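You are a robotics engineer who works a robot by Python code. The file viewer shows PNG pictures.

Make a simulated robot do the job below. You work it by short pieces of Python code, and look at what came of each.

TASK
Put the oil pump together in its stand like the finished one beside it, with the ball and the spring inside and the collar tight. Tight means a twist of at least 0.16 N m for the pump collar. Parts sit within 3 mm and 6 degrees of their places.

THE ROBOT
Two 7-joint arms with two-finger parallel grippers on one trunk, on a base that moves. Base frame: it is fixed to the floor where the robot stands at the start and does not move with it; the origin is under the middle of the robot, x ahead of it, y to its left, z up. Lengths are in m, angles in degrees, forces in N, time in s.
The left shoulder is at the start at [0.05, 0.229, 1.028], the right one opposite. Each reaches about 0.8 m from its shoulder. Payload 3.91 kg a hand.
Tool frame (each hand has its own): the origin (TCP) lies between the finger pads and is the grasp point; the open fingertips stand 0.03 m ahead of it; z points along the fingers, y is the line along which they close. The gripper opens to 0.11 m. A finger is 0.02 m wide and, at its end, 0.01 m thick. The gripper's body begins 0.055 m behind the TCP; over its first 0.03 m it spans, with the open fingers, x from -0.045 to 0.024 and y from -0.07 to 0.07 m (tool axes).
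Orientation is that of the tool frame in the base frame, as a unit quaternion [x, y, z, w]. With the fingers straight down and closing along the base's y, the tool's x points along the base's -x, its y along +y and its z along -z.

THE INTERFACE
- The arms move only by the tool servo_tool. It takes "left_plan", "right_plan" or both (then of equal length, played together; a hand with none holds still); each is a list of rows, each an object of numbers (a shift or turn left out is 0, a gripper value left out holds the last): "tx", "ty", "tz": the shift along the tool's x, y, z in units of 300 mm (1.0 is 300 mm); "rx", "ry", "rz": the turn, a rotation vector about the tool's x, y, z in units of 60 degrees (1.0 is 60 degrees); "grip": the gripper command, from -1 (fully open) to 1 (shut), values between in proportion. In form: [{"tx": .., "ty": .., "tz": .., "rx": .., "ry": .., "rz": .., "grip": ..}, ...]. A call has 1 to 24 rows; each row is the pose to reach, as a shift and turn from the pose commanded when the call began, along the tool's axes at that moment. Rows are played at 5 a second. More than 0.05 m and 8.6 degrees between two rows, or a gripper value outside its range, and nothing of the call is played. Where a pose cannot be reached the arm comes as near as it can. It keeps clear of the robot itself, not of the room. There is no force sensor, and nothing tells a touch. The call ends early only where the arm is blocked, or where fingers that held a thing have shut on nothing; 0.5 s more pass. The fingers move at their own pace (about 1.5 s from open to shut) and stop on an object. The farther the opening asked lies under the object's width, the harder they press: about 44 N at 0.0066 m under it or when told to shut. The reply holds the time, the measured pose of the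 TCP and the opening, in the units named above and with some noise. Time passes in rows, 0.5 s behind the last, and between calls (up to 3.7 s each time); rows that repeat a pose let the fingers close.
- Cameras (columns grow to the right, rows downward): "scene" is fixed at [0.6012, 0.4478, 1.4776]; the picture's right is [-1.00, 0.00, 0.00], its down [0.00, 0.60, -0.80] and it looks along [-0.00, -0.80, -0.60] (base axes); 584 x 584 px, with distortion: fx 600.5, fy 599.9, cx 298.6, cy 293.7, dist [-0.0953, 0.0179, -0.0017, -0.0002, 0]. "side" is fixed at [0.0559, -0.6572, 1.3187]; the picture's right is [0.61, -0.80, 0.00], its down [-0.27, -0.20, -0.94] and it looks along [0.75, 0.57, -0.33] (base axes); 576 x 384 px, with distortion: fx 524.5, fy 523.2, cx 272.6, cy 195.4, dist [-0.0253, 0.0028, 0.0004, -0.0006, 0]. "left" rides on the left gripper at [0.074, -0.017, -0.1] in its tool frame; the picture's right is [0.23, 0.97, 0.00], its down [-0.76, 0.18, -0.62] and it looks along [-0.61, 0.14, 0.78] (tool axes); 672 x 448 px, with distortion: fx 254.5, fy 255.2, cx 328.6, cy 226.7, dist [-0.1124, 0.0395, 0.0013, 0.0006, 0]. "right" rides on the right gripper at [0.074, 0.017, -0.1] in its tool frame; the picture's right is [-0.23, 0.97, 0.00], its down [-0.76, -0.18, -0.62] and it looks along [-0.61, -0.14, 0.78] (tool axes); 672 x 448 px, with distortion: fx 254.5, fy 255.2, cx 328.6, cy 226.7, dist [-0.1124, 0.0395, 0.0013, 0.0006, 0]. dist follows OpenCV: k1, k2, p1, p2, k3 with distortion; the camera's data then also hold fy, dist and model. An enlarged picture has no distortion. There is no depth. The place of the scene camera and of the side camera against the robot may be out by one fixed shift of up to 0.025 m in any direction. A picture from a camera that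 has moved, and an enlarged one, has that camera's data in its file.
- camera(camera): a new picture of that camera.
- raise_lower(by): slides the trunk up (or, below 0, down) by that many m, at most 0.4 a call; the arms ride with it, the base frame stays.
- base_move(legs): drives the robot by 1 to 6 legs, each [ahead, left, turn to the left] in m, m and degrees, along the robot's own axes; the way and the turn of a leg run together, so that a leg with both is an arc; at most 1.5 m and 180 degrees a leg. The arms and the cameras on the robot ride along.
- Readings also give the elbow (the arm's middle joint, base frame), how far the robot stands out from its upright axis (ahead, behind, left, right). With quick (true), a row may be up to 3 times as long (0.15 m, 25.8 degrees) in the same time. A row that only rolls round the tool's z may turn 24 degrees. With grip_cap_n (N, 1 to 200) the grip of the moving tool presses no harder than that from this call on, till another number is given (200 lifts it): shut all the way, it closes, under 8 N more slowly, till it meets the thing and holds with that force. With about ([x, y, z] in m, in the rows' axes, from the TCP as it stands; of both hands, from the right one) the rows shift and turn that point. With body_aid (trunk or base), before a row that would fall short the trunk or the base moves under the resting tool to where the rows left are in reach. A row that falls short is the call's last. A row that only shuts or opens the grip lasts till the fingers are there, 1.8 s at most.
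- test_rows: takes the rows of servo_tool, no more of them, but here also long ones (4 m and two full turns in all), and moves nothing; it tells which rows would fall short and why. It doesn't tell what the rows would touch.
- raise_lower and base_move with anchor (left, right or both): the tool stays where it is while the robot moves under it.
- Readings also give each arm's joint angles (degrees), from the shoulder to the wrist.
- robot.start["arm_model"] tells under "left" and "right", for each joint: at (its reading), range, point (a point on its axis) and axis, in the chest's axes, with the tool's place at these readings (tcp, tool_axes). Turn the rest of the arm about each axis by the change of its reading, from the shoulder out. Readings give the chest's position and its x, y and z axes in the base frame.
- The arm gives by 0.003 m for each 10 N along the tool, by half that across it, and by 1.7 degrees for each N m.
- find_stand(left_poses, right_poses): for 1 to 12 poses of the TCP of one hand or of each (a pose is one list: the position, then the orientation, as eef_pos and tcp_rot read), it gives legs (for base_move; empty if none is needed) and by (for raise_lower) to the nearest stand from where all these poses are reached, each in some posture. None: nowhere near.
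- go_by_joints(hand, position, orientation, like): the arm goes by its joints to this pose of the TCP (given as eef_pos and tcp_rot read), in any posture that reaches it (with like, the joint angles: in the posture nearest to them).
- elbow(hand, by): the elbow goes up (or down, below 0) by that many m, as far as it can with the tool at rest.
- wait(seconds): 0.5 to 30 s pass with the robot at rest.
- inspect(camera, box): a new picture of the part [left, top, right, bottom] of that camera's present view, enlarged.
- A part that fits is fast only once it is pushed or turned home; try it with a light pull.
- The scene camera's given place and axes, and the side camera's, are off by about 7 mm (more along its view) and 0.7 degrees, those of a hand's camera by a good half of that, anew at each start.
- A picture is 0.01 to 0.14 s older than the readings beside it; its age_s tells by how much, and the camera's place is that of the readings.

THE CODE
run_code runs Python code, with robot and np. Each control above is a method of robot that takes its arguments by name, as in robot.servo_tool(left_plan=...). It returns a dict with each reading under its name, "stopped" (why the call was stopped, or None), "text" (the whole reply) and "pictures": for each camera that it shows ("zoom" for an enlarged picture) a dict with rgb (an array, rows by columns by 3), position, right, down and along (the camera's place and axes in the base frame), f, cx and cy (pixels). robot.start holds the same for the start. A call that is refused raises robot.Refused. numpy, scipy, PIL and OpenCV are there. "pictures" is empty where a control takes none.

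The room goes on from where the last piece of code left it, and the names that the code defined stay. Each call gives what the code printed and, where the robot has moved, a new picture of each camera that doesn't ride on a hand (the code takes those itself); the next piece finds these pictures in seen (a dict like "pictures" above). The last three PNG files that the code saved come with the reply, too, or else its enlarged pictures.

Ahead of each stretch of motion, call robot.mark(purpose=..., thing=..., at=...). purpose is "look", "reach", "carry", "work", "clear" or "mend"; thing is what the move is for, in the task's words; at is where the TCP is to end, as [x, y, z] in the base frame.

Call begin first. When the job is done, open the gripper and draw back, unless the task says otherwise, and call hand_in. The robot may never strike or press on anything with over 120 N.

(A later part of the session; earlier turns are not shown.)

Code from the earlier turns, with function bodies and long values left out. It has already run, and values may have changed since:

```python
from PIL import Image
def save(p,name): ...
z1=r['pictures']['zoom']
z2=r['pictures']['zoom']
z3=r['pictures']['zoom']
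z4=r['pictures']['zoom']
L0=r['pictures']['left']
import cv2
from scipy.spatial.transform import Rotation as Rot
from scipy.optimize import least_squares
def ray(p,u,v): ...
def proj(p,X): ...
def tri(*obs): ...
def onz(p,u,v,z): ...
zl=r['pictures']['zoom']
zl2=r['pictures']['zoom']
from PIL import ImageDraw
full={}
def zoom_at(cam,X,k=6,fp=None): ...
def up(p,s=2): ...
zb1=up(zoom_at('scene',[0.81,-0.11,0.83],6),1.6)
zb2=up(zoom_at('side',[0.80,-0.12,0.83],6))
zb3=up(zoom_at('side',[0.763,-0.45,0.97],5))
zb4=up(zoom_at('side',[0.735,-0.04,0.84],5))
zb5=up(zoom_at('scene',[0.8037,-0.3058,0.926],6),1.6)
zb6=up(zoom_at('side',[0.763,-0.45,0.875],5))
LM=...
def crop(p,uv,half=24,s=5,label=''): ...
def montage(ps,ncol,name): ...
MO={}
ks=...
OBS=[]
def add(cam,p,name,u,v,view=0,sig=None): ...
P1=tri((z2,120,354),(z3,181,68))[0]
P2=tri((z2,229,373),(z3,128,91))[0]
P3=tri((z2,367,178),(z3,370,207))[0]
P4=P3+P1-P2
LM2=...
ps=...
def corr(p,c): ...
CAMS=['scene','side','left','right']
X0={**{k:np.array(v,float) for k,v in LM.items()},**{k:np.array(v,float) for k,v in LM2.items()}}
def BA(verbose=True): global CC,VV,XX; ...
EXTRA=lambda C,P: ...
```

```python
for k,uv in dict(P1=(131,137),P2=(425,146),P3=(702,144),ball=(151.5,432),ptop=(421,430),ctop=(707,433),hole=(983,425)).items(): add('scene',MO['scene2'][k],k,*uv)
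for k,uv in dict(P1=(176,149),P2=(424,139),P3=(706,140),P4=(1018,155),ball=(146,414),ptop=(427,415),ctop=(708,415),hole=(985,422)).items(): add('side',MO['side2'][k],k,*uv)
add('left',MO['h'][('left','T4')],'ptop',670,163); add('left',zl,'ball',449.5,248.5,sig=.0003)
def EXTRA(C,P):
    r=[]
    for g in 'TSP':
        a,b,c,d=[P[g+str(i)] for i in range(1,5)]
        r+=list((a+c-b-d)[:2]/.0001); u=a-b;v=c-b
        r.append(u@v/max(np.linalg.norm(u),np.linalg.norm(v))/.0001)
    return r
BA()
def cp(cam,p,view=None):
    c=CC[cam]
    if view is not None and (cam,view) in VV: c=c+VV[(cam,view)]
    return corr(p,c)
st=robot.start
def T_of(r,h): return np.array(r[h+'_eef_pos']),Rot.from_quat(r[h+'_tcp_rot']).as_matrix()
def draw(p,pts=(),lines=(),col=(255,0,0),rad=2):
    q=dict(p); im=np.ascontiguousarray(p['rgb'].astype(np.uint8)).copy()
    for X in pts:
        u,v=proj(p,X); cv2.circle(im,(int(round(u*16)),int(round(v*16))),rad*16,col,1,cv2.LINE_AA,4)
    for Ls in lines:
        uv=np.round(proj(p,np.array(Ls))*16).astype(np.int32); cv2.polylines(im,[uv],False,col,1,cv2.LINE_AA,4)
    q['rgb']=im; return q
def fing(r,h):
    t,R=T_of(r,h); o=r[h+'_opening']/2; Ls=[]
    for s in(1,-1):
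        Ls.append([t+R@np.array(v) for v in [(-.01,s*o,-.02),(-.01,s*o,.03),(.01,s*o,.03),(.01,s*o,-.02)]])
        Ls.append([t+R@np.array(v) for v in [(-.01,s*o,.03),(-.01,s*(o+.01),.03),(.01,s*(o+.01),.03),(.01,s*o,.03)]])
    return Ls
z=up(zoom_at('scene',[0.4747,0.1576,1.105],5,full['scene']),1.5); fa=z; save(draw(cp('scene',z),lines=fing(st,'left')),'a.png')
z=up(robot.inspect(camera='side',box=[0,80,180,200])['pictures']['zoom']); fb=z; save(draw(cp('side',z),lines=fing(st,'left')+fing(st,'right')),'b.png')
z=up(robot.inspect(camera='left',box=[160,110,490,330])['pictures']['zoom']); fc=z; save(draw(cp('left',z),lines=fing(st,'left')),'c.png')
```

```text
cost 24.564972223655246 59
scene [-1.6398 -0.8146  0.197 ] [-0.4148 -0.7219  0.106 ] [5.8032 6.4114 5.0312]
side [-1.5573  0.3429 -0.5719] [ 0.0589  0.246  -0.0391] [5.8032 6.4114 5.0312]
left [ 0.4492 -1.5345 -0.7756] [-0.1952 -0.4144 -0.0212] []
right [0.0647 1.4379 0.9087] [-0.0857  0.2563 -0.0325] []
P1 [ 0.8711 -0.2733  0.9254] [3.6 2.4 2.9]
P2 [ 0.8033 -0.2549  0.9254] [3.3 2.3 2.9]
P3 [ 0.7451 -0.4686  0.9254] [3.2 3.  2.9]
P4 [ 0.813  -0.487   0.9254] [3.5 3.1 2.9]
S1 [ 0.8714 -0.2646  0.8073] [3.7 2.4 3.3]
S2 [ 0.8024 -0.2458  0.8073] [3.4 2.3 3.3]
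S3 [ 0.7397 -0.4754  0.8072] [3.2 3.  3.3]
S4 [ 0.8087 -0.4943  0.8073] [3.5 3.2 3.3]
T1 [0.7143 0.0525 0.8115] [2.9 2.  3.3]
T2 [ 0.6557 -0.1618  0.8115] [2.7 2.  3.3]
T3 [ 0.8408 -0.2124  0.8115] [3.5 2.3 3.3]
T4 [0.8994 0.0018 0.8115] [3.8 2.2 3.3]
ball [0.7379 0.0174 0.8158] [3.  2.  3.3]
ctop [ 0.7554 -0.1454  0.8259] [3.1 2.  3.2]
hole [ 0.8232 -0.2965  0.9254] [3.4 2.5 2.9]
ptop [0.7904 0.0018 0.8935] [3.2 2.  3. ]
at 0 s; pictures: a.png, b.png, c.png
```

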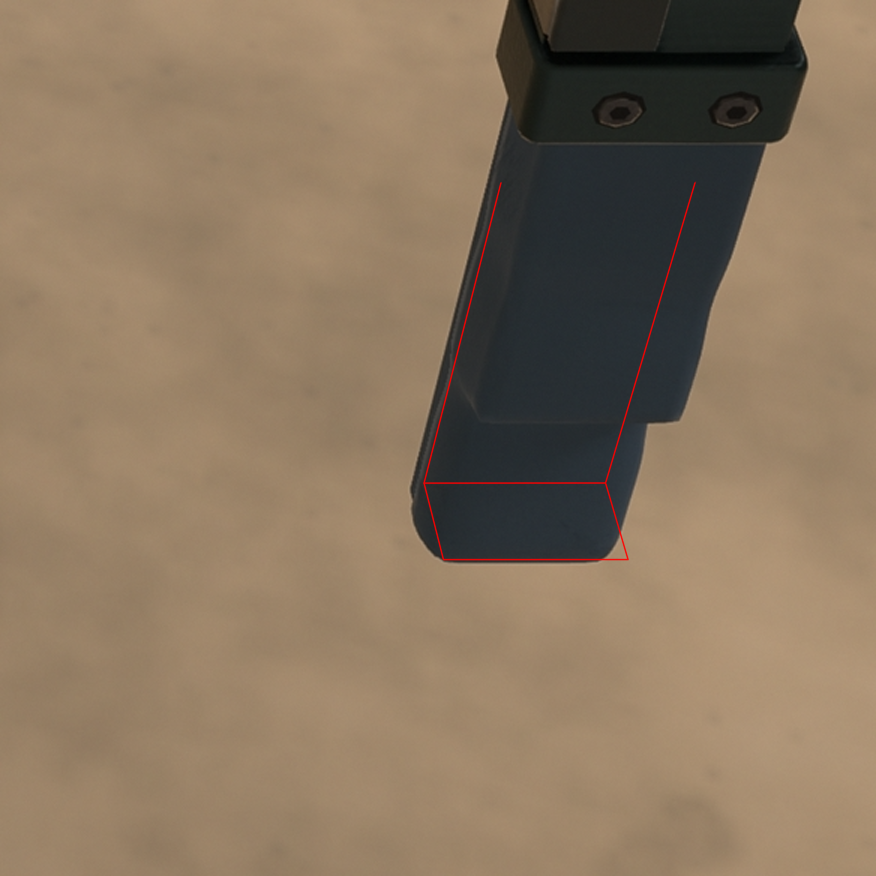

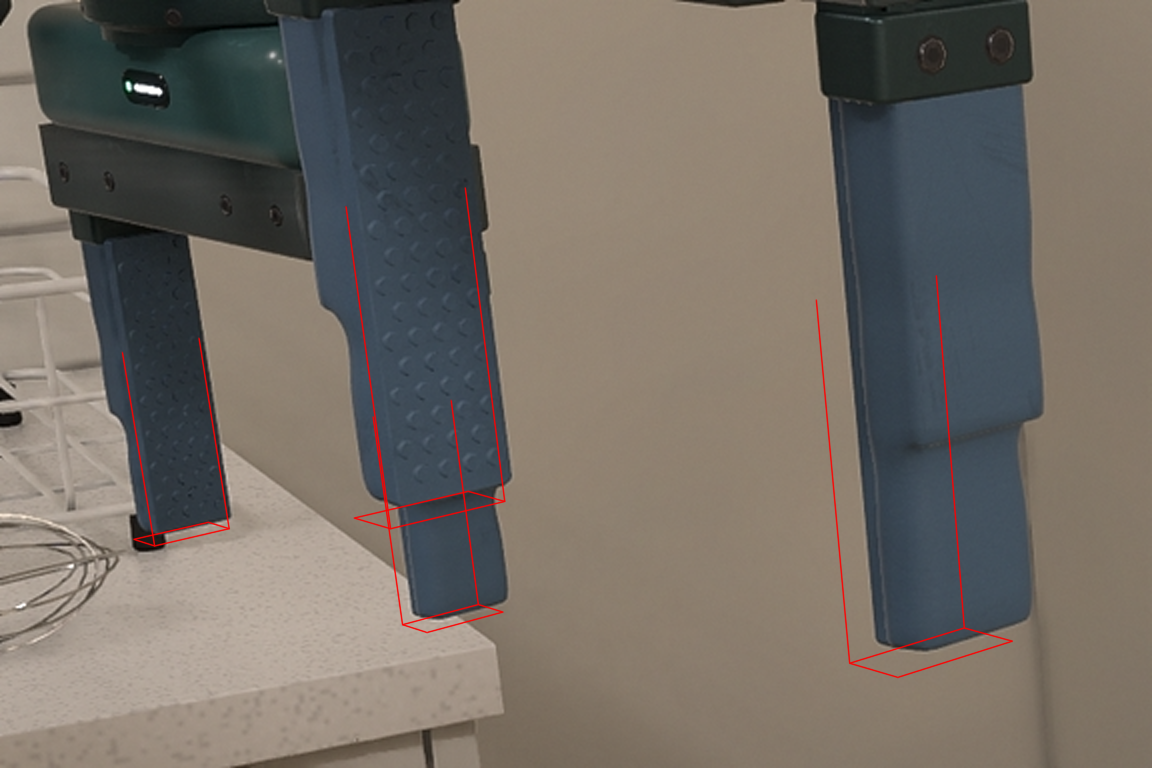

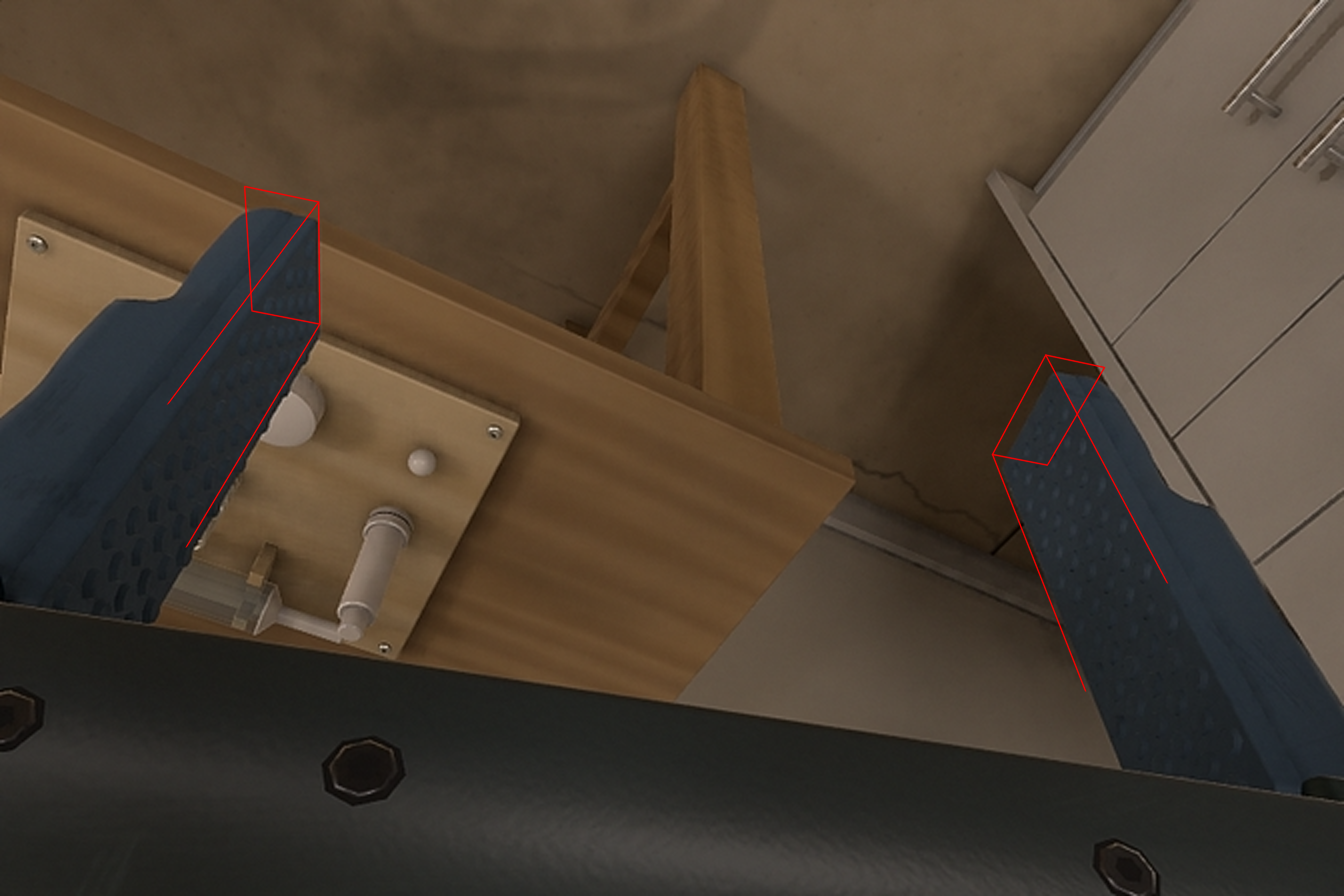

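```python
def frame():
    global EU,EN,RT,OT,HEAD
    u=(XX['T1']-XX['T2'])+(XX['T4']-XX['T3'])+(XX['S2']-XX['S3'])+(XX['S1']-XX['S4']);u[2]=0;EU=u/np.linalg.norm(u);EN=np.array([EU[1],-EU[0],0]);RT=np.array([EN,EU,[0,0,1]]).T;OT=XX['T2'].copy();HEAD=np.degrees(np.arctan2(EN[1],EN[0]))
frame();print(HEAD)
def tf(X): return (RT.T@(np.array(X)-OT)*1000).round(1)
def W(n,u,z): return OT+RT@np.array([n,u,z])/1000
for k in XX: print(k,tf(XX[k]))
def t2(name,a,b):
    X,e=tri((cp('scene',a[0]),*a[1:]),(cp('side',b[0]),*b[1:])); print(name,tf(X),e); return X
t2('hex top near lo',(zb1,541,290),(zb2,631,276)); t2('hex top near hi',(zb1,565,252),(zb2,662,296))
t2('hex top far lo',(zb1,406,237),(zb2,730,211)); t2('hex top far hi',(zb1,432,199),(zb2,760,228))
t2('hex side near lo',(zb1,598,394),(zb2,601,403)); t2('hex side far hi',(zb1,358,250),(zb2,830,289))
t2('post top near hi',(zb1,667,287),(zb2,657,430)); t2('post top near lo',(zb1,648,322),(zb2,628,411)); t2('cradle base near lo',(zb1,670,431),(zb2,626,542))
t2('post2 top near hi',(zb1,467,624),(zb2,408,275))
for n,uv in dict(post_in_hi=(698,413),post_in_lo=(669,395),post_far_hi=(888,342),post_far_lo=(858,325)).items(): print(n,tf(onz(cp('side',zb2),*uv,W(0,0,18)[2])))
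t2('spring top',(zb1,798,388),(zb2,330,278)); t2('spring bot',(zb1,838,607),(zb2,331,549))
t2('head top',(z1,415,286),(zb4,558,547)); t2('fin head top',(z2,292,83),(zb3,614,117))
t2('fin spout tip',(z2,406,41),(zb3,863,385)); t2('tray spout tip',(z1,472,164),(z4,261,274))
for n,uv in dict(e1=(250,584),e2=(416,97),back1=(0,365),back2=(160,200)).items(): X=onz(cp('scene',full['scene']),*uv,0.80); print(n,tf(X),X)
for n,uv in dict(c1=(127,256),c2=(301,209)).items(): X=onz(cp('side',full['side']),*uv,0.80); print(n,tf(X),X)
print('robot',tf([0,0,0]))
```

```text
-15.280998478217343
P1 [237.2 -50.9 113.9]
P2 [166.9 -50.9 113.8]
P3 [ 167.1 -272.4  113.9]
P4 [ 237.4 -272.3  113.9]
S1 [235.2 -42.4  -4.3]
S2 [163.7 -42.4  -4.2]
S3 [ 163.7 -280.5   -4.3]
S4 [ 235.2 -280.5   -4.3]
T1 [  0.  222.1   0. ]
T2 [0. 0. 0.]
T3 [191.9  -0.   -0. ]
T4 [191.9 222.   -0. ]
ball [ 32.1 194.5   4.3]
ctop [91.9 42.1 14.4]
hole [197.1 -85.9 113.9]
ptop [ 86.8 193.3  82. ]
hex top near lo [146.2  85.7  38.8] [0.0002, 0.0002]
hex top near hi [146.2  77.6  38.5] [0.0002, 0.0002]
hex top far lo [167.5  85.7  44.3] [0.0001, 0.0001]
hex top far hi [167.3  77.8  44.4] [0.0001, 0.0001]
hex side near lo [140.3  85.8  17.3] [0.0002, 0.0002]
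hex side far hi [182.9  77.6  28.4] [0.0001, 0.0001]
post top near hi [136.8  66.9  21.7] [0.0001, 0.0001]
post top near lo [136.6  74.3  22. ] [0.0001, 0.0001]
cradle base near lo [136.7  74.7  -2.6] [0.0003, 0.0003]
post2 top near hi [137.  134.1  22.1] [0.0003, 0.0003]
post_in_hi [150.2  72.5  18. ]
post_in_lo [150.4  80.2  18. ]
post_far_hi [191.6  72.2  18. ]
post_far_lo [191.6  79.9  18. ]
spring top [ 95.9 100.7  48.2] [0.0, 0.0]
spring bot [ 96.1 100.8  -1.3] [0.0002, 0.0002]
head top [ 30.2 120.9  14. ] [0.0001, 0.0001]
fin head top [ 197.1 -237.1  201. ] [0.0007, 0.0007]
fin spout tip [ 146.1 -309.1  201.8] [0.0004, 0.0004]
tray spout tip [29.9 33.8 14.6] [0.0006, 0.0006]
e1 [-57.8 276.9 -11.5] [0.6729 0.1206 0.8   ]
e2 [  -53.2 -1396.6   -11.5] [ 0.2363 -1.4949  0.8   ]
back1 [463.3  43.5 -11.5] [ 1.1141 -0.2419  0.8   ]
back2 [ 450.9 -537.8  -11.5] [ 0.949  -0.7994  0.8   ]
c1 [-52.1 417.5 -11.5] [0.7155 0.2547 0.8   ]
c2 [453.5 405.2 -11.5] [1.2    0.1096 0.8   ]
robot [-675.2  -16.8 -811.5]
at 0 s; pictures: none, as the robot has not moved
```

```python
def width(cam,p,a,b,X):
    p=cp(cam,p); o,d1=ray(p,*a); _,d2=ray(p,*b); return round(float(np.linalg.norm(np.array(X)-o)*np.arccos(d1@d2)*1000),1)
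print('ball',width('side',zb4,(331.5,443),(402.5,443),XX['ball']))
print('stem',width('side',zb4,(541,95),(637,94),W(87,193,68)),'tip',width('side',zb4,(557,40),(617,39),XX['ptop']),'piston',width('side',zb4,(536,370),(654,368),W(87,193,5)))
print('spring',width('side',zb2,(259,278),(402,278),W(96,101,48)),'collar',width('side',zb2,(406,625),(667,625),XX['ctop']),'c hole',width('side',zb2,(472,617),(601,617),XX['ctop']))
print('head',width('side',zb4,(460,550),(656,546),W(30,121,14)))
sc=cp('scene',zb5)
for n,uv,z in [('rib1 in bottom a',(456,389),114),('rib1 in bottom b',(607,412),114),('rib2 out bottom a',(331,551),114),('rib2 out b',(487,575),114),('hole l',(378,484),114),('hole r',(576,460),114)]: print(n,tf(onz(sc,*uv,W(0,0,z)[2])))
t2('tube end',(zb1,103,910),(zb2,315,112)); t2('cone',(zb1,263,661),(zb2,467,200))
o,d=ray(cp('side',zb2),786,383); s=(W(0,0,22.85)[2]-o[2])/d[2]; print('mouth',tf(o+s*d))
for uv in [(417,153),(535,5)]: print('cab',onz(cp('left',L0),*uv,0.1))
AM=robot.start['arm_model']
def FK(h,q):
    m=AM[h]; R=np.eye(3); t=np.zeros(3); pts=[]
    for i in range(7):
        a=np.array(m['axis'][i]);a=a/np.linalg.norm(a);p=np.array(m['point'][i]); pts.append(R@p+t)
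        Ri=Rot.from_rotvec(a*np.radians(q[i]-m['at'][i])).as_matrix(); t=R@(p-Ri@p)+t; R=R@Ri
    return R@np.array(m['tcp'])+t,R@np.array(m['tool_axes']).T,np.array(pts)
def IK(h,pos,Rm,q0,w=0.002):
    rg=np.array(AM[h]['range']); mid=rg.mean(1); hw=(rg[:,1]-rg[:,0])/2
    def f(q):
        t,R,_=FK(h,q); return np.r_[(t-pos)*10,Rot.from_matrix(R@Rm.T).as_rotvec()*2,w*10*((q-mid)/hw)**3]
    s=least_squares(f,np.clip(q0,rg[:,0]+.1,rg[:,1]-.1),bounds=(rg[:,0],rg[:,1]),max_nfev=60); return s.x,np.linalg.norm(s.fun[:6])
def Rz(a): return Rot.from_euler('z',a,degrees=True).as_matrix()
RD=np.array([[-1,0,0],[0,1,0],[0,0,-1.]])
def down(yaw): return RT@Rz(yaw)@RD
def axang(a,d): return Rot.from_rotvec(np.array(a)/np.linalg.norm(a)*np.radians(d)).as_matrix()
Rpick=axang(EU,15.4)@down(90); print(RT.T@Rpick)
def horiz(az):
    z=RT@Rz(az)@np.array([1,0,0.]); x=np.array([0,0,1.]); return np.array([x,np.cross(z,x),z]).T
poses={'pick':(W(167,88,44),Rpick),'place-60 hi':(W(186,-67,240),horiz(-60)),'place-60':(W(186,-67,130),horiz(-60)),'place0':(W(175,-86,130),horiz(0)),'ball':(W(32,194,31),down(0)),'top':(W(197,-86,260),down(0)),'low':(W(197,-86,155),down(0))}
for n0,u0,dz in [(-300,0,.2),(-300,-80,.2),(-300,-80,.12),(-330,-80,.15)]:
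    print(n0,u0,dz); ch=W(n0,u0,0); ch[2]=1.0286+dz; q=np.array(AM['left']['at'])
    for k,(p_,R_) in poses.items():
        q,e=IK('left',RT.T@(p_-ch),RT.T@R_,q); print('  ',k,q.round(0),round(e,3),tf(ch+RT@FK('left',q)[2][3]))
```

```text
ball 14.3
stem 19.6 tip 12.2 piston 24.6
spring 23.1 collar 40.6 c hole 20.1
head 37.5
rib1 in bottom a [ 210.6 -106.6  114. ]
rib1 in bottom b [ 183.3 -107.   114. ]
rib2 out bottom a [210.6 -60.4 114. ]
rib2 out b [183.4 -61.1 114. ]
hole l [211.3 -78.9 114. ]
hole r [182.6 -93.3 114. ]
tube end [161.6 193.3  23.4] [0.0001, 0.0001]
cone [161.4 148.9  23.3] [0.0001, 0.0001]
mouth [162.4  64.8  22.9]
cab [0.7566 0.5827 0.1   ]
cab [0.1545 0.7553 0.1   ]
[[-0.     -0.9641 -0.2656]
 [-1.      0.      0.    ]
 [ 0.      0.2656 -0.9641]]
-300 0 0.2
   pick [  74.   18. -100.   70.  -87.   80.  -39.] 0.0 [ 37.7 306.4 329.1]
   place-60 hi [ 55.  32. -80. 104. -42. -11. -79.] 0.0 [-24.1 374.5 261.1]
   place-60 [  50.   27.  -91.   89. -102.  -20.  -22.] 0.0 [-30.3 351.8 235. ]
   place0 [ 25.  -2. -73.  82. -66. -72. -92.] 0.0 [-114.5  197.6  139.3]
   ball [  62.   52.  -98.  119. -121.   73. -107.] 0.0 [-68.9 460.6 316.7]
   top [  99.   -6.  -99.   60.  -77.   87. -115.] 0.0 [ 52.8 177.5 463.8]
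   low [  86.   -6.  -98.   59.  -90.   81. -115.] 0.0 [ 54.8 175.  390.7]
-300 -80 0.2
   pick [ 74.  30. -99.  75. -88.  80. -45.] 0.0 [ 17.1 284.7 334.8]
   place-60 hi [ 53.  45. -78. 109. -94.  -6. -25.] 0.0 [-60.9 353.9 280.1]
   place-60 [  56.   39.  -98.   93. -113.  -26.   -8.] 0.0 [-41.3 327.3 271.7]
   place0 [ 18.  10. -65.  96. -68. -65. -95.] 0.0 [-146.6  184.3  126.3]
   ball [  56.   65.  -90.  118. -119.   70. -121.] 0.0 [-128.3  422.2  333.3]
   top [ 102.    9. -101.   76.  -77.   84. -115.] 0.0 [ 53.8 177.2 475.4]
   low [  88.    8. -100.   74.  -89.   79. -114.] 0.0 [ 59.2 175.1 401.7]
-300 -80 0.12
   pick [  85.   33. -103.   83.  -80.   84.  -41.] 0.0 [ 20.3 299.6 309.4]
   place-60 hi [ 68.  48. -82. 116. -31.  -7. -76.] 0.0 [-43.4 366.1 255.2]
   place-60 [  57.   44.  -88.  105. -102.  -14.  -17.] 0.0 [-51.6 350.4 208.3]
   place0 [  23.   10.  -64.  108.  -58.  -71. -109.] 0.0 [-121.2  185.6   56.8]
   ball [  67.   70.  -90.  127. -109.   78. -121.] 0.0 [-135.8  433.9  289.2]
   top [ 111.    8. -101.   72.  -68.   89. -118.] 0.0 [ 40.3 170.6 445.6]
   low [  98.    9. -101.   76.  -80.   83. -114.] 0.0 [ 56.6 177.8 378.3]
-330 -80 0.15
   pick [  81.   27. -101.   71.  -82.   84.  -48.] 0.0 [ -0.2 274.6 317.6]
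   place-60 hi [ 59.  44. -75. 107. -54.  -0. -59.] 0.0 [-73.8 348.9 248.6]
   place-60 [  63.   39.  -98.   95. -111.  -22.   -3.] 0.0 [-56.7 330.4 249.8]
   place0 [  26.   10.  -65.   99.  -57.  -68. -101.] 0.0 [-136.7  186.5   94. ]
   ball [  66.   65.  -92.  118. -110.   75. -124.] 0.0 [-144.3  421.9  306.9]
   top [ 106.    5. -100.   64.  -72.   89. -123.] 0.0 [ 19.7 156.8 448.6]
   low [  93.    6. -100.   66.  -83.   83. -120.] 0.0 [ 30.1 161.5 380.8]
at 0 s; pictures: none, as the robot has not moved
```

```python
for i in range(4):
    r=robot.camera(camera='left'); p=r['pictures']['left']; print({k:v for k,v in r.items() if k not in('pictures',)}, p['position'],p['right'],p['along'])
ps=[];ks=[]
for cam,uvs in (('left',[(156,287),(245,302),(440,327),(504,333),(233,178),(418,218)]),('right',[(141,331),(206,325),(407,298),(501,284),(236,212),(423,174)])):
    for i,(u,v) in enumerate(uvs):
        z=robot.inspect(camera=cam,box=[u-56,v-37,u+56,v+38])['pictures']['zoom']
        ps.append(crop(z,(336,224),140,1,f'{cam} {i}')); ks.append((cam,i))
MO['g']=dict(zip(ks,montage(ps,4,'a.png')))
gs1=up(robot.inspect(camera='side',box=[0,75,96,139])['pictures']['zoom']); save(gs1,'b.png')
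gs2=up(robot.inspect(camera='side',box=[30,25,174,121])['pictures']['zoom']); save(gs2,'c.png')
```

```text
{'stopped': None, 'text': 'taken', 'taken': ''} [0.4007 0.0865 1.2193] [-0.228   0.9737 -0.001 ] [ 0.6084  0.1416 -0.7809]
{'stopped': None, 'text': 'taken', 'taken': ''} [0.4007 0.0865 1.2193] [-0.228   0.9737 -0.001 ] [ 0.6084  0.1416 -0.7809]
{'stopped': None, 'text': 'taken', 'taken': ''} [0.4007 0.0865 1.2193] [-0.228   0.9737 -0.001 ] [ 0.6084  0.1416 -0.7809]
{'stopped': None, 'text': 'taken', 'taken': ''} [0.4007 0.0865 1.2193] [-0.228   0.9737 -0.001 ] [ 0.6084  0.1416 -0.7809]
at 0 s; pictures: a.png, b.png, c.png
```

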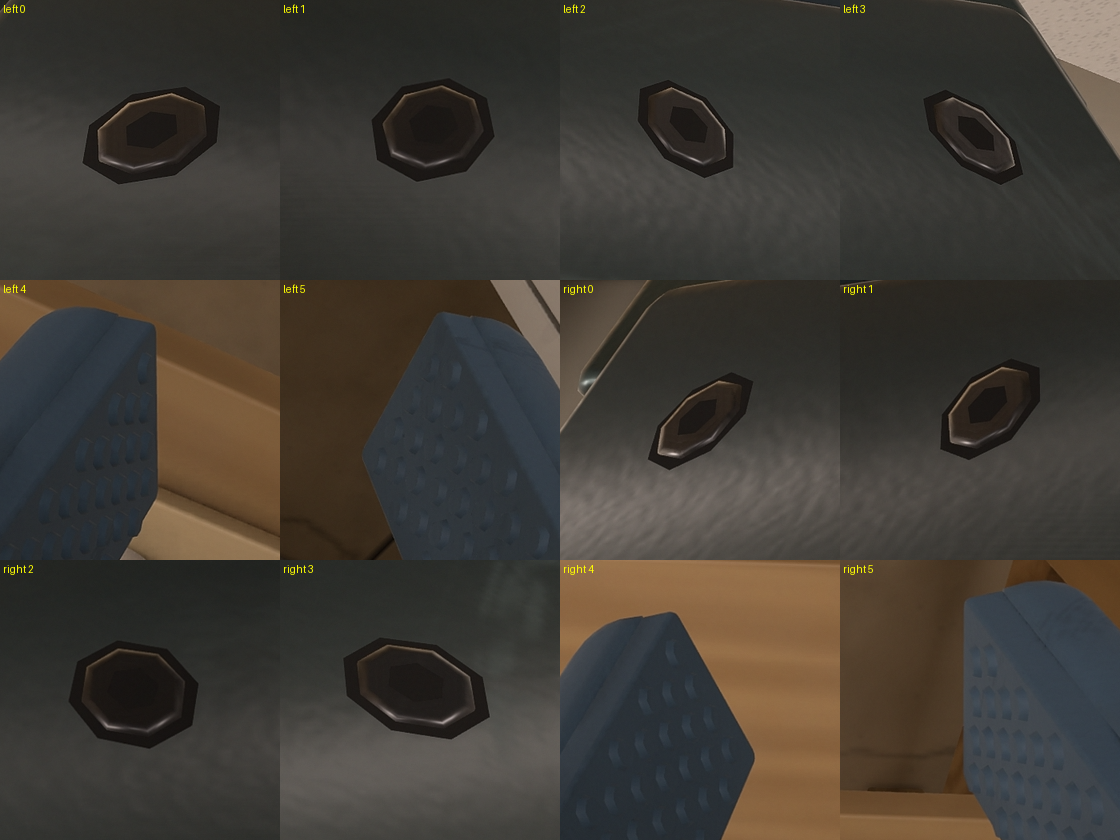

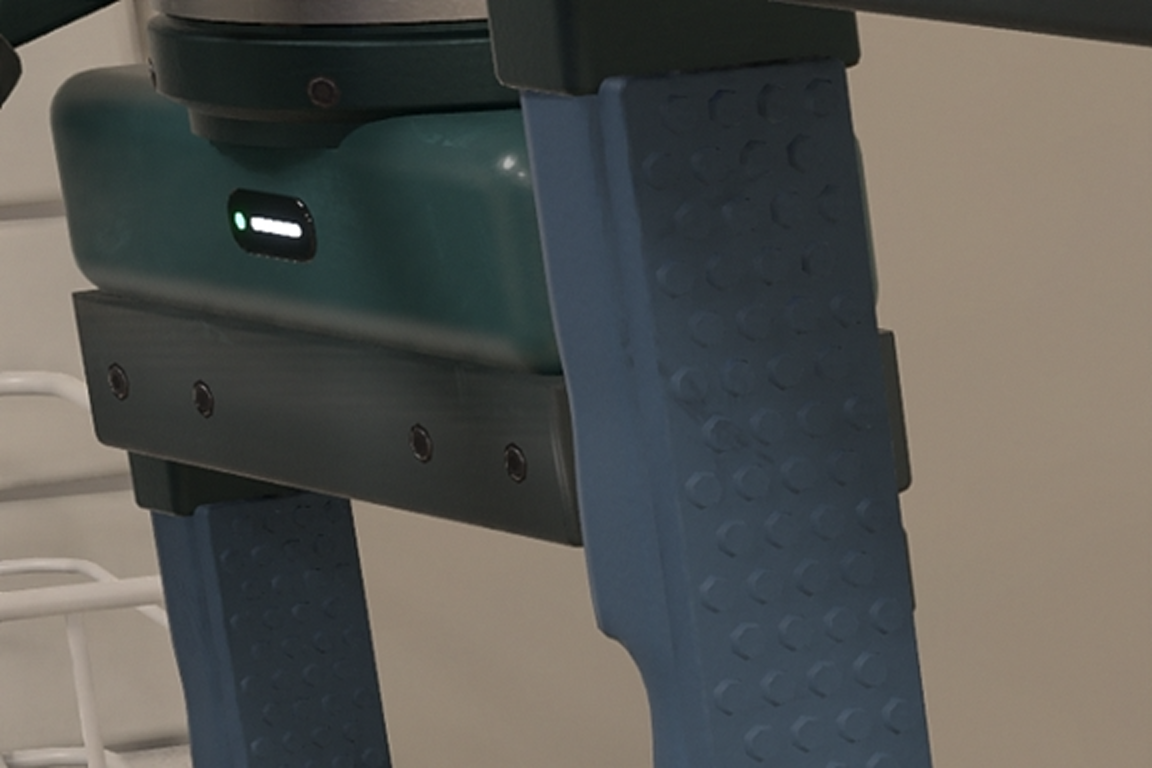

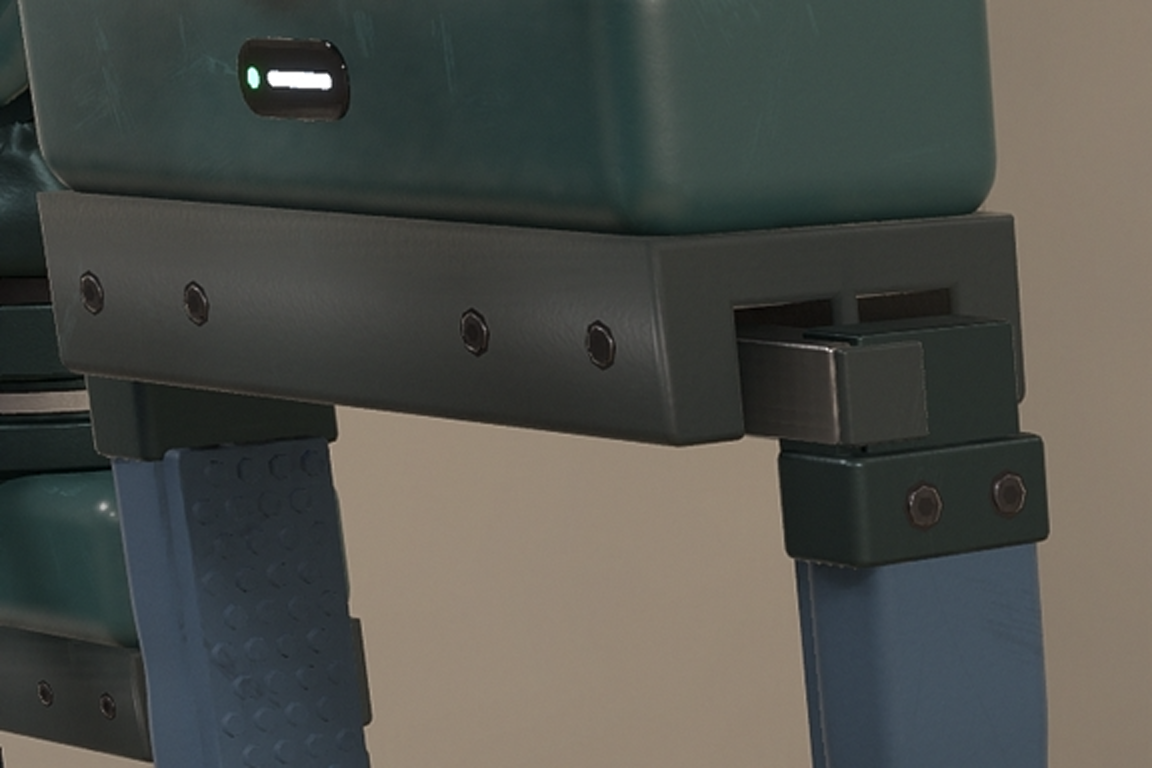

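```python
VIEWS=[]
def orth(p):
    R=np.array([p['right'],p['down'],p['along']],float).T; U,_,Vt=np.linalg.svd(R); return U@Vt
def snap(r):
    global last,VI,full,TC
    last=r; full={c:robot.camera(camera=c)['pictures'][c] for c in CAMS}
    VIEWS.append({h:dict(T=T_of(r,h),o=r[h+'_opening'],cp=np.array(full[h]['position']),cR=orth(full[h])) for h in('left','right')}); VI=len(VIEWS)-1
    TC={}
    for h in('left','right'):
        ts=[v[h]['T'][1].T@(v[h]['cp']-v[h]['T'][0]) for v in VIEWS]; Rs=Rot.from_matrix([v[h]['T'][1].T@v[h]['cR'] for v in VIEWS])
        TC[h]=(np.mean(ts,0),Rs.mean().as_matrix(),np.std(ts,0))
def toolpose(h,vi=None):
    v=VIEWS[VI if vi is None else vi][h]; R=v['cR']@TC[h][1].T; return v['cp']-R@TC[h][0],R
snap(robot.start)
g=MO['g']
for i,uv in enumerate([(152,129),(433,126),(688,124),(976,132)]): add('left',g[('left',i)],f'left:G{i}',*uv,sig=.00005)
for i,uv in enumerate([(698,416),(988,405),(134,689),(417,682)]): add('right',g[('right',i)],f'right:G{i}',*uv,sig=.00005)
add('left',g[('left',4)],'left:F+-',154,324,sig=.0002);add('left',g[('left',4)],'left:F--',157,497,sig=.0002);add('left',g[('left',5)],'left:F++',441,313,sig=.0002);add('left',g[('left',5)],'left:F-+',363,456,sig=.0002)
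add('right',g[('right',4)],'right:F+-',674,613,sig=.0002);add('right',g[('right',4)],'right:F--',754,757,sig=.0002);add('right',g[('right',5)],'right:F++',966,600,sig=.0002);add('right',g[('right',5)],'right:F-+',964,773,sig=.0002)
for i,uv in zip((3,2,1,0),[(116,382),(202,399),(420,443),(514,463)]): add('side',gs1,f'left:G{i}',*uv)
for i,uv in zip((3,2,1,0),[(90,293),(194,303),(473,332),(598,344)]): add('side',gs2,f'right:G{i}',*uv)
add('side',gs2,'right:C+-',926,507);add('side',gs2,'right:C--',1011,494);add('scene',fa,'left:C-+',619,111);add('scene',fa,'left:C++',736,111)
G0=np.array([.024,-.065,.047,.028,.0095,0.0,.03,.006,.017,-.048]); GS=np.array([.001,.005,.005,.005,.001,.0004,.0004,.003,.005,.005])
def tool_pt(n,G,o):
    sg={'+':1,'-':-1}
    if n[0]=='G': return np.array([G[0],[-G[2],-G[3],G[3],G[2]][int(n[1])],G[1]])
    if n[0]=='F': return np.array([sg[n[1]]*G[4],sg[n[2]]*(o/2+G[5]),G[6]])
    if n[0]=='C': return np.array([sg[n[1]]*G[7],sg[n[2]]*(o/2+G[8]),G[9]])
SV=[.0004,.06]
def BA(verbose=True):
    global CC,XX,VV,GG
    names=sorted({o['name'] for o in OBS if ':' not in o['name']})
    views=sorted({(o['cam'],o['view']) for o in OBS if o['cam'] in('left','right')}|{(o['name'].split(':')[0],o['view']) for o in OBS if ':' in o['name']})
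    TP={v:toolpose(*v) for v in views}
    for o in OBS:
        if 'R' not in o:
            o['R']=orth(o['p']); q=dict(o['p'],right=[1,0,0],down=[0,1,0],along=[0,0,1]); d=ray(q,*o['uv'])[1]; o['xy']=d[:2]/d[2]
    def unpack(x):
        C={c:x[6*i:6*i+6] for i,c in enumerate(CAMS)}
        for c in CAMS[:2]: C[c]=np.r_[C[c],x[24:27]]
        P={n:x[37+3*i:40+3*i] for i,n in enumerate(names)}
        o=37+3*len(names); V={v:x[o+6*i:o+6*i+6] for i,v in enumerate(views)}
        return C,P,V,x[27:37]
    def res(x):
        C,P,V,G=unpack(x); r=[]
        CR={c:Rot.from_rotvec(C[c][3:6]).as_matrix() for c in CAMS}; VR=dict(zip(views,Rot.from_rotvec([V[v][3:] for v in views]).as_matrix()))
        for o in OBS:
            if ':' in o['name']:
                h,n=o['name'].split(':'); v=(h,o['view']); t,R=TP[v]; op=VIEWS[o['view']][h]['o']; op=.11 if op>.109 else op
                X=t+V[v][:3]+VR[v]@R@tool_pt(n,G,op)
            else: X=P[o['name']]
            c=C[o['cam']]
            if o['cam'] in('left','right'): v=(o['cam'],o['view']); t=TP[v][0]; X=t+VR[v].T@(X-t-V[v][:3])
            else: X=X-c[6:9]
            d=CR[o['cam']].T@(o['R'].T@(X-o['p']['position'])-c[:3])
            r+=list((d[:2]-o['xy']*d[2])/(o['sig'] or 0.0002))
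        for i,c in enumerate(CAMS):
            s=1 if i<2 else .55
            r+=list(x[6*i:6*i+3]/(s*np.array([.004,.004,.006])))+list(x[6*i+3:6*i+6]/(s*np.radians(.45)))
        r+=list(x[24:27]/.015)+list((G-G0)/GS)
        for v in views: r+=list(V[v][:3]/SV[0])+list(V[v][3:]/np.radians(SV[1]))
        for g in 'TSP':
            zs=[P[g+str(i)][2] for i in range(1,5)]; r+=list((np.array(zs)-np.mean(zs))/.0001)
        return np.array(r+EXTRA(C,P))
    x=np.r_[np.zeros(27),G0,np.concatenate([XX.get(n,X0.get(n)) for n in names]),np.zeros(6*len(views))]
    s=least_squares(res,x,x_scale=1e-3,max_nfev=12); CC,XX,VV,GG=unpack(s.x); frame()
    sd=np.sqrt(np.diag(np.linalg.inv(s.jac.T@s.jac)))
    print('cost',round(2*s.cost,1),len(s.fun)-len(x),'head',round(HEAD,2),'G',(GG*1000).round(1))
    if verbose:
        for c in CAMS: print(c,(CC[c][:3]*1000).round(1),np.degrees(CC[c][3:6]).round(2),(CC[c][6:]*1000).round(1))
    for i,n in enumerate(names):
        if n in('T2','T4','hole','ball','ptop','ctop'): print(n,XX[n],(sd[37+3*i:40+3*i]*1000).round(1),tf(XX[n]))
    for v in views: print(v,(VV[v][:3]*1000).round(2),np.degrees(VV[v][3:]).round(2),end='; ')
    print()
    for i,o in enumerate(OBS):
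        if np.abs(s.fun[2*i:2*i+2]).max()>2.5: print('  big',i,o['cam'],o['view'],o['name'],s.fun[2*i:2*i+2].round(1))
def cp(cam,p): return corr(p,CC[cam])
BA()
tgt=W(-315,-50,0); d=Rz(-HEAD/2)@np.array([tgt[0],tgt[1],0])/np.sinc(HEAD/2/180); print(tgt,d)
robot.mark(purpose='reach',thing='pump body',at=[float(v) for v in W(160,53,307)])
r=robot.base_move(legs=[[float(d[0]),float(d[1]),float(HEAD)]]); print(r['text']); snap(r)
if not r['stopped']:
    r=robot.raise_lower(by=0.17,anchor='left'); print(r['text']); snap(r)
print(TC['left'][0],TC['left'][2],full['scene']['position'])
save(full['left'],'a.png'); save(full['right'],'b.png')
```

```text
cost 56.0 115 head -15.35 G [ 23.3 -63.7  46.   25.2   9.6   0.7  29.9   5.5  16.9 -48.3]
scene [-0.6 -2.4  6.6] [-0.36 -0.68  0.2 ] [3.2 7.9 0.8]
side [-3.7 -0.7  5.1] [ 0.11  0.31 -0.04] [3.2 7.9 0.8]
left [-0.2 -3.7 -0.2] [-0.06 -0.49  0.04] []
right [ 1.3 -1.5  3.5] [-0.06  0.25  0.01] []
T2 [ 0.6512 -0.1607  0.8125] [0.9 0.6 1.2] [0. 0. 0.]
T4 [0.8925 0.0011 0.8124] [1.5 0.6 1.2] [189.8 219.9  -0. ]
ball [0.7328 0.0167 0.8166] [1.1 0.5 1.2] [ 31.7 192.7   4.2]
ctop [ 0.7498 -0.1445  0.8267] [1.1 0.6 1.2] [90.9 41.7 14.2]
hole [ 0.8166 -0.2942  0.9252] [1.2 0.9 1. ] [194.9 -85.  112.8]
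ptop [0.7847 0.0012 0.8937] [1.1 0.5 1.1] [ 85.9 191.4  81.2]
('left', 0) [ 0.16 -0.09 -0.2 ] [ 0.04 -0.01  0.02]; ('right', 0) [-0.17  0.09  0.2 ] [0.02 0.01 0.02]; 
[ 0.3342 -0.1255  0.8125] [ 0.349 -0.08   0.   ]
time: 2.4
left_eef_pos: [0.8214, -0.1553, 1.119]
left_tcp_rot: [0.135, 0.991, -0.001, 0.001]
left_opening: 0.1103
left_joint angles: [118.8, 19.7, -82.0, 69.1, -69.1, 115.2, -123.9]
left_elbow: [0.7192, 0.09, 1.1735]
right_eef_pos: [0.5986, -0.4504, 1.2132]
right_tcp_rot: [0.135, 0.991, 0.0, 0.0]
right_opening: 0.1098
right_joint angles: [-11.5, 144.2, 48.9, 85.7, -34.4, 111.0, -142.7]
right_elbow: [0.3417, -0.541, 1.2808]
trunk travel left (down, up): [-0.248, 0.255]
robot x, y, heading: [0.3394, -0.1284, -15.3]
stands out: [0.522, 0.295, 0.382, 0.473]
chest position: [0.3363, -0.1274, 1.0271]
chest axes: [[0.9636, -0.2675, 0.0006], [0.2675, 0.9636, -0.0001], [-0.0006, 0.0003, 1.0]]
time: 5.5
left_eef_pos: [0.823, -0.1551, 1.1173]
left_tcp_rot: [0.135, 0.991, -0.001, 0.001]
left_opening: 0.1103
left_joint angles: [103.4, 28.4, -88.5, 90.7, -78.1, 97.5, -116.7]
left_elbow: [0.7482, 0.1328, 1.2659]
right_eef_pos: [0.5997, -0.4503, 1.3829]
right_tcp_rot: [0.135, 0.991, 0.0, 0.0]
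right_opening: 0.1098
right_joint angles: [-11.5, 144.1, 48.8, 85.9, -34.4, 110.9, -142.7]
right_elbow: [0.3414, -0.5417, 1.4529]
trunk travel left (down, up): [-0.418, 0.085]
robot x, y, heading: [0.3399, -0.1287, -15.3]
stands out: [0.521, 0.295, 0.419, 0.473]
chest position: [0.338, -0.1276, 1.1975]
chest axes: [[0.9635, -0.2677, 0.0], [0.2677, 0.9635, 0.0], [0.0, 0.0, 1.0]]
[ 0.0746 -0.0178 -0.1002] [0.0006 0.001  0.0005] [0.6012 0.4478 1.4776]
at 6 s; pictures: scene, side, a.png, b.png
```

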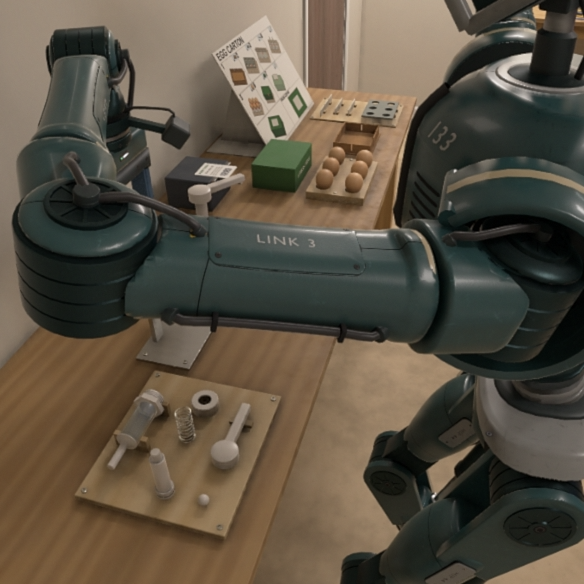

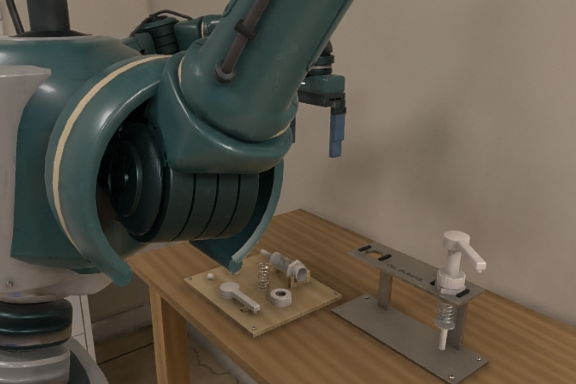

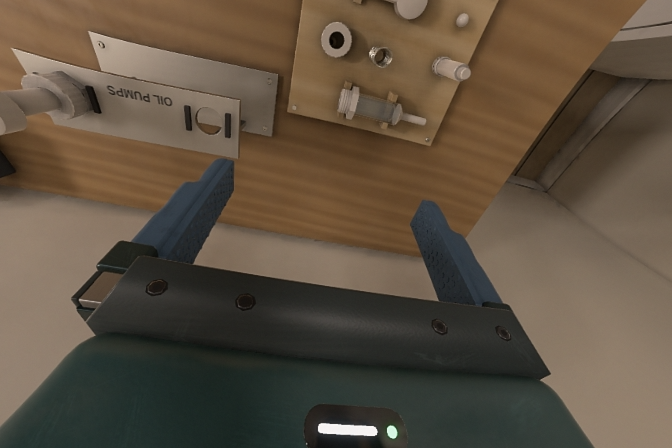

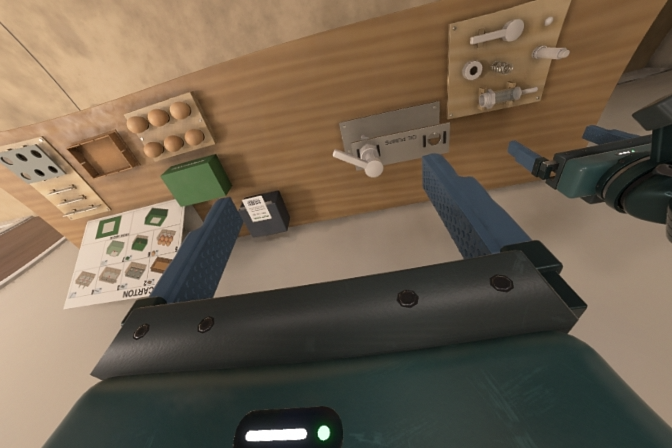

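```python
snap(last)
for v in VIEWS:
    for h in('left','right'): print(h,v[h]['cp'],v[h]['T'][1].T@(v[h]['cp']-v[h]['T'][0]),(v[h]['T'][1].T@v[h]['cR']).T.ravel())
def lmshots(ks,fn,half=70,s=2,ncol=5):
    ps=[]
    for cam,k in ks:
        if ':' in k:
            h,n=k.split(':'); t,R=toolpose(h); X=t+R@tool_pt(n,GG,VIEWS[VI][h]['o'])
        else: X=XX[k]
        z=zoom_at(cam,X,6,cp(cam,full[cam])); ps.append(crop(z,proj(cp(cam,z),X),half,s,cam+' '+k))
    return dict(zip(ks,montage(ps,ncol,fn)))
m1=lmshots([('left',k) for k in 'T3 T4 S1 S2 S3 P1 P2 P3 ball ptop ctop hole'.split()],'a.png',ncol=4)
m2=lmshots([('right',k) for k in 'T2 T3 T4 S2 S3 P1 P2 P3 ball ptop left:G0 left:G1 left:C+- left:C--'.split()]+[('side',k) for k in 'left:G0 left:G1 left:C+- left:C--'.split()],'b.png',40,3)
```

```text
left [0.4007 0.0865 1.2193] [ 0.0738 -0.0163 -0.1007] [ 0.228   0.9737 -0.0014 -0.7614  0.1774 -0.6235 -0.6068  0.1432  0.7818]
right [ 0.2652 -0.2232  1.3137] [ 0.0745  0.0175 -0.1009] [-0.2288  0.9735 -0.0012 -0.7606 -0.1795 -0.6239 -0.6076 -0.1419  0.7815]
left [ 0.744  -0.1526  1.2192] [ 0.0751 -0.0183 -0.1003] [ 0.2262  0.9741 -0.0004 -0.7622  0.1767 -0.6227 -0.6065  0.1411  0.7825]
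right [ 0.5311 -0.4141  1.3143] [ 0.0748  0.0169 -0.1011] [-0.2273  0.9738 -0.0007 -0.7612 -0.1782 -0.6235 -0.6073 -0.1412  0.7818]
left [ 0.7455 -0.1528  1.2167] [ 0.0751 -0.0187 -0.0995] [ 0.2268  0.9739 -0.0011 -0.7612  0.1766 -0.624  -0.6076  0.1423  0.7814]
right [ 0.5328 -0.4153  1.4841] [ 0.0738  0.0158 -0.1012] [-0.2273  0.9738 -0.0002 -0.7618 -0.1779 -0.6229 -0.6066 -0.1414  0.7823]
left [ 0.7455 -0.1528  1.2167] [ 0.0751 -0.0187 -0.0995] [ 0.2268  0.9739 -0.0011 -0.7612  0.1766 -0.624  -0.6076  0.1423  0.7814]
right [ 0.5328 -0.4153  1.4841] [ 0.0738  0.0158 -0.1012] [-0.2273  0.9738 -0.0002 -0.7618 -0.1779 -0.6229 -0.6066 -0.1414  0.7823]
at 6 s; pictures: a.png, b.png
```

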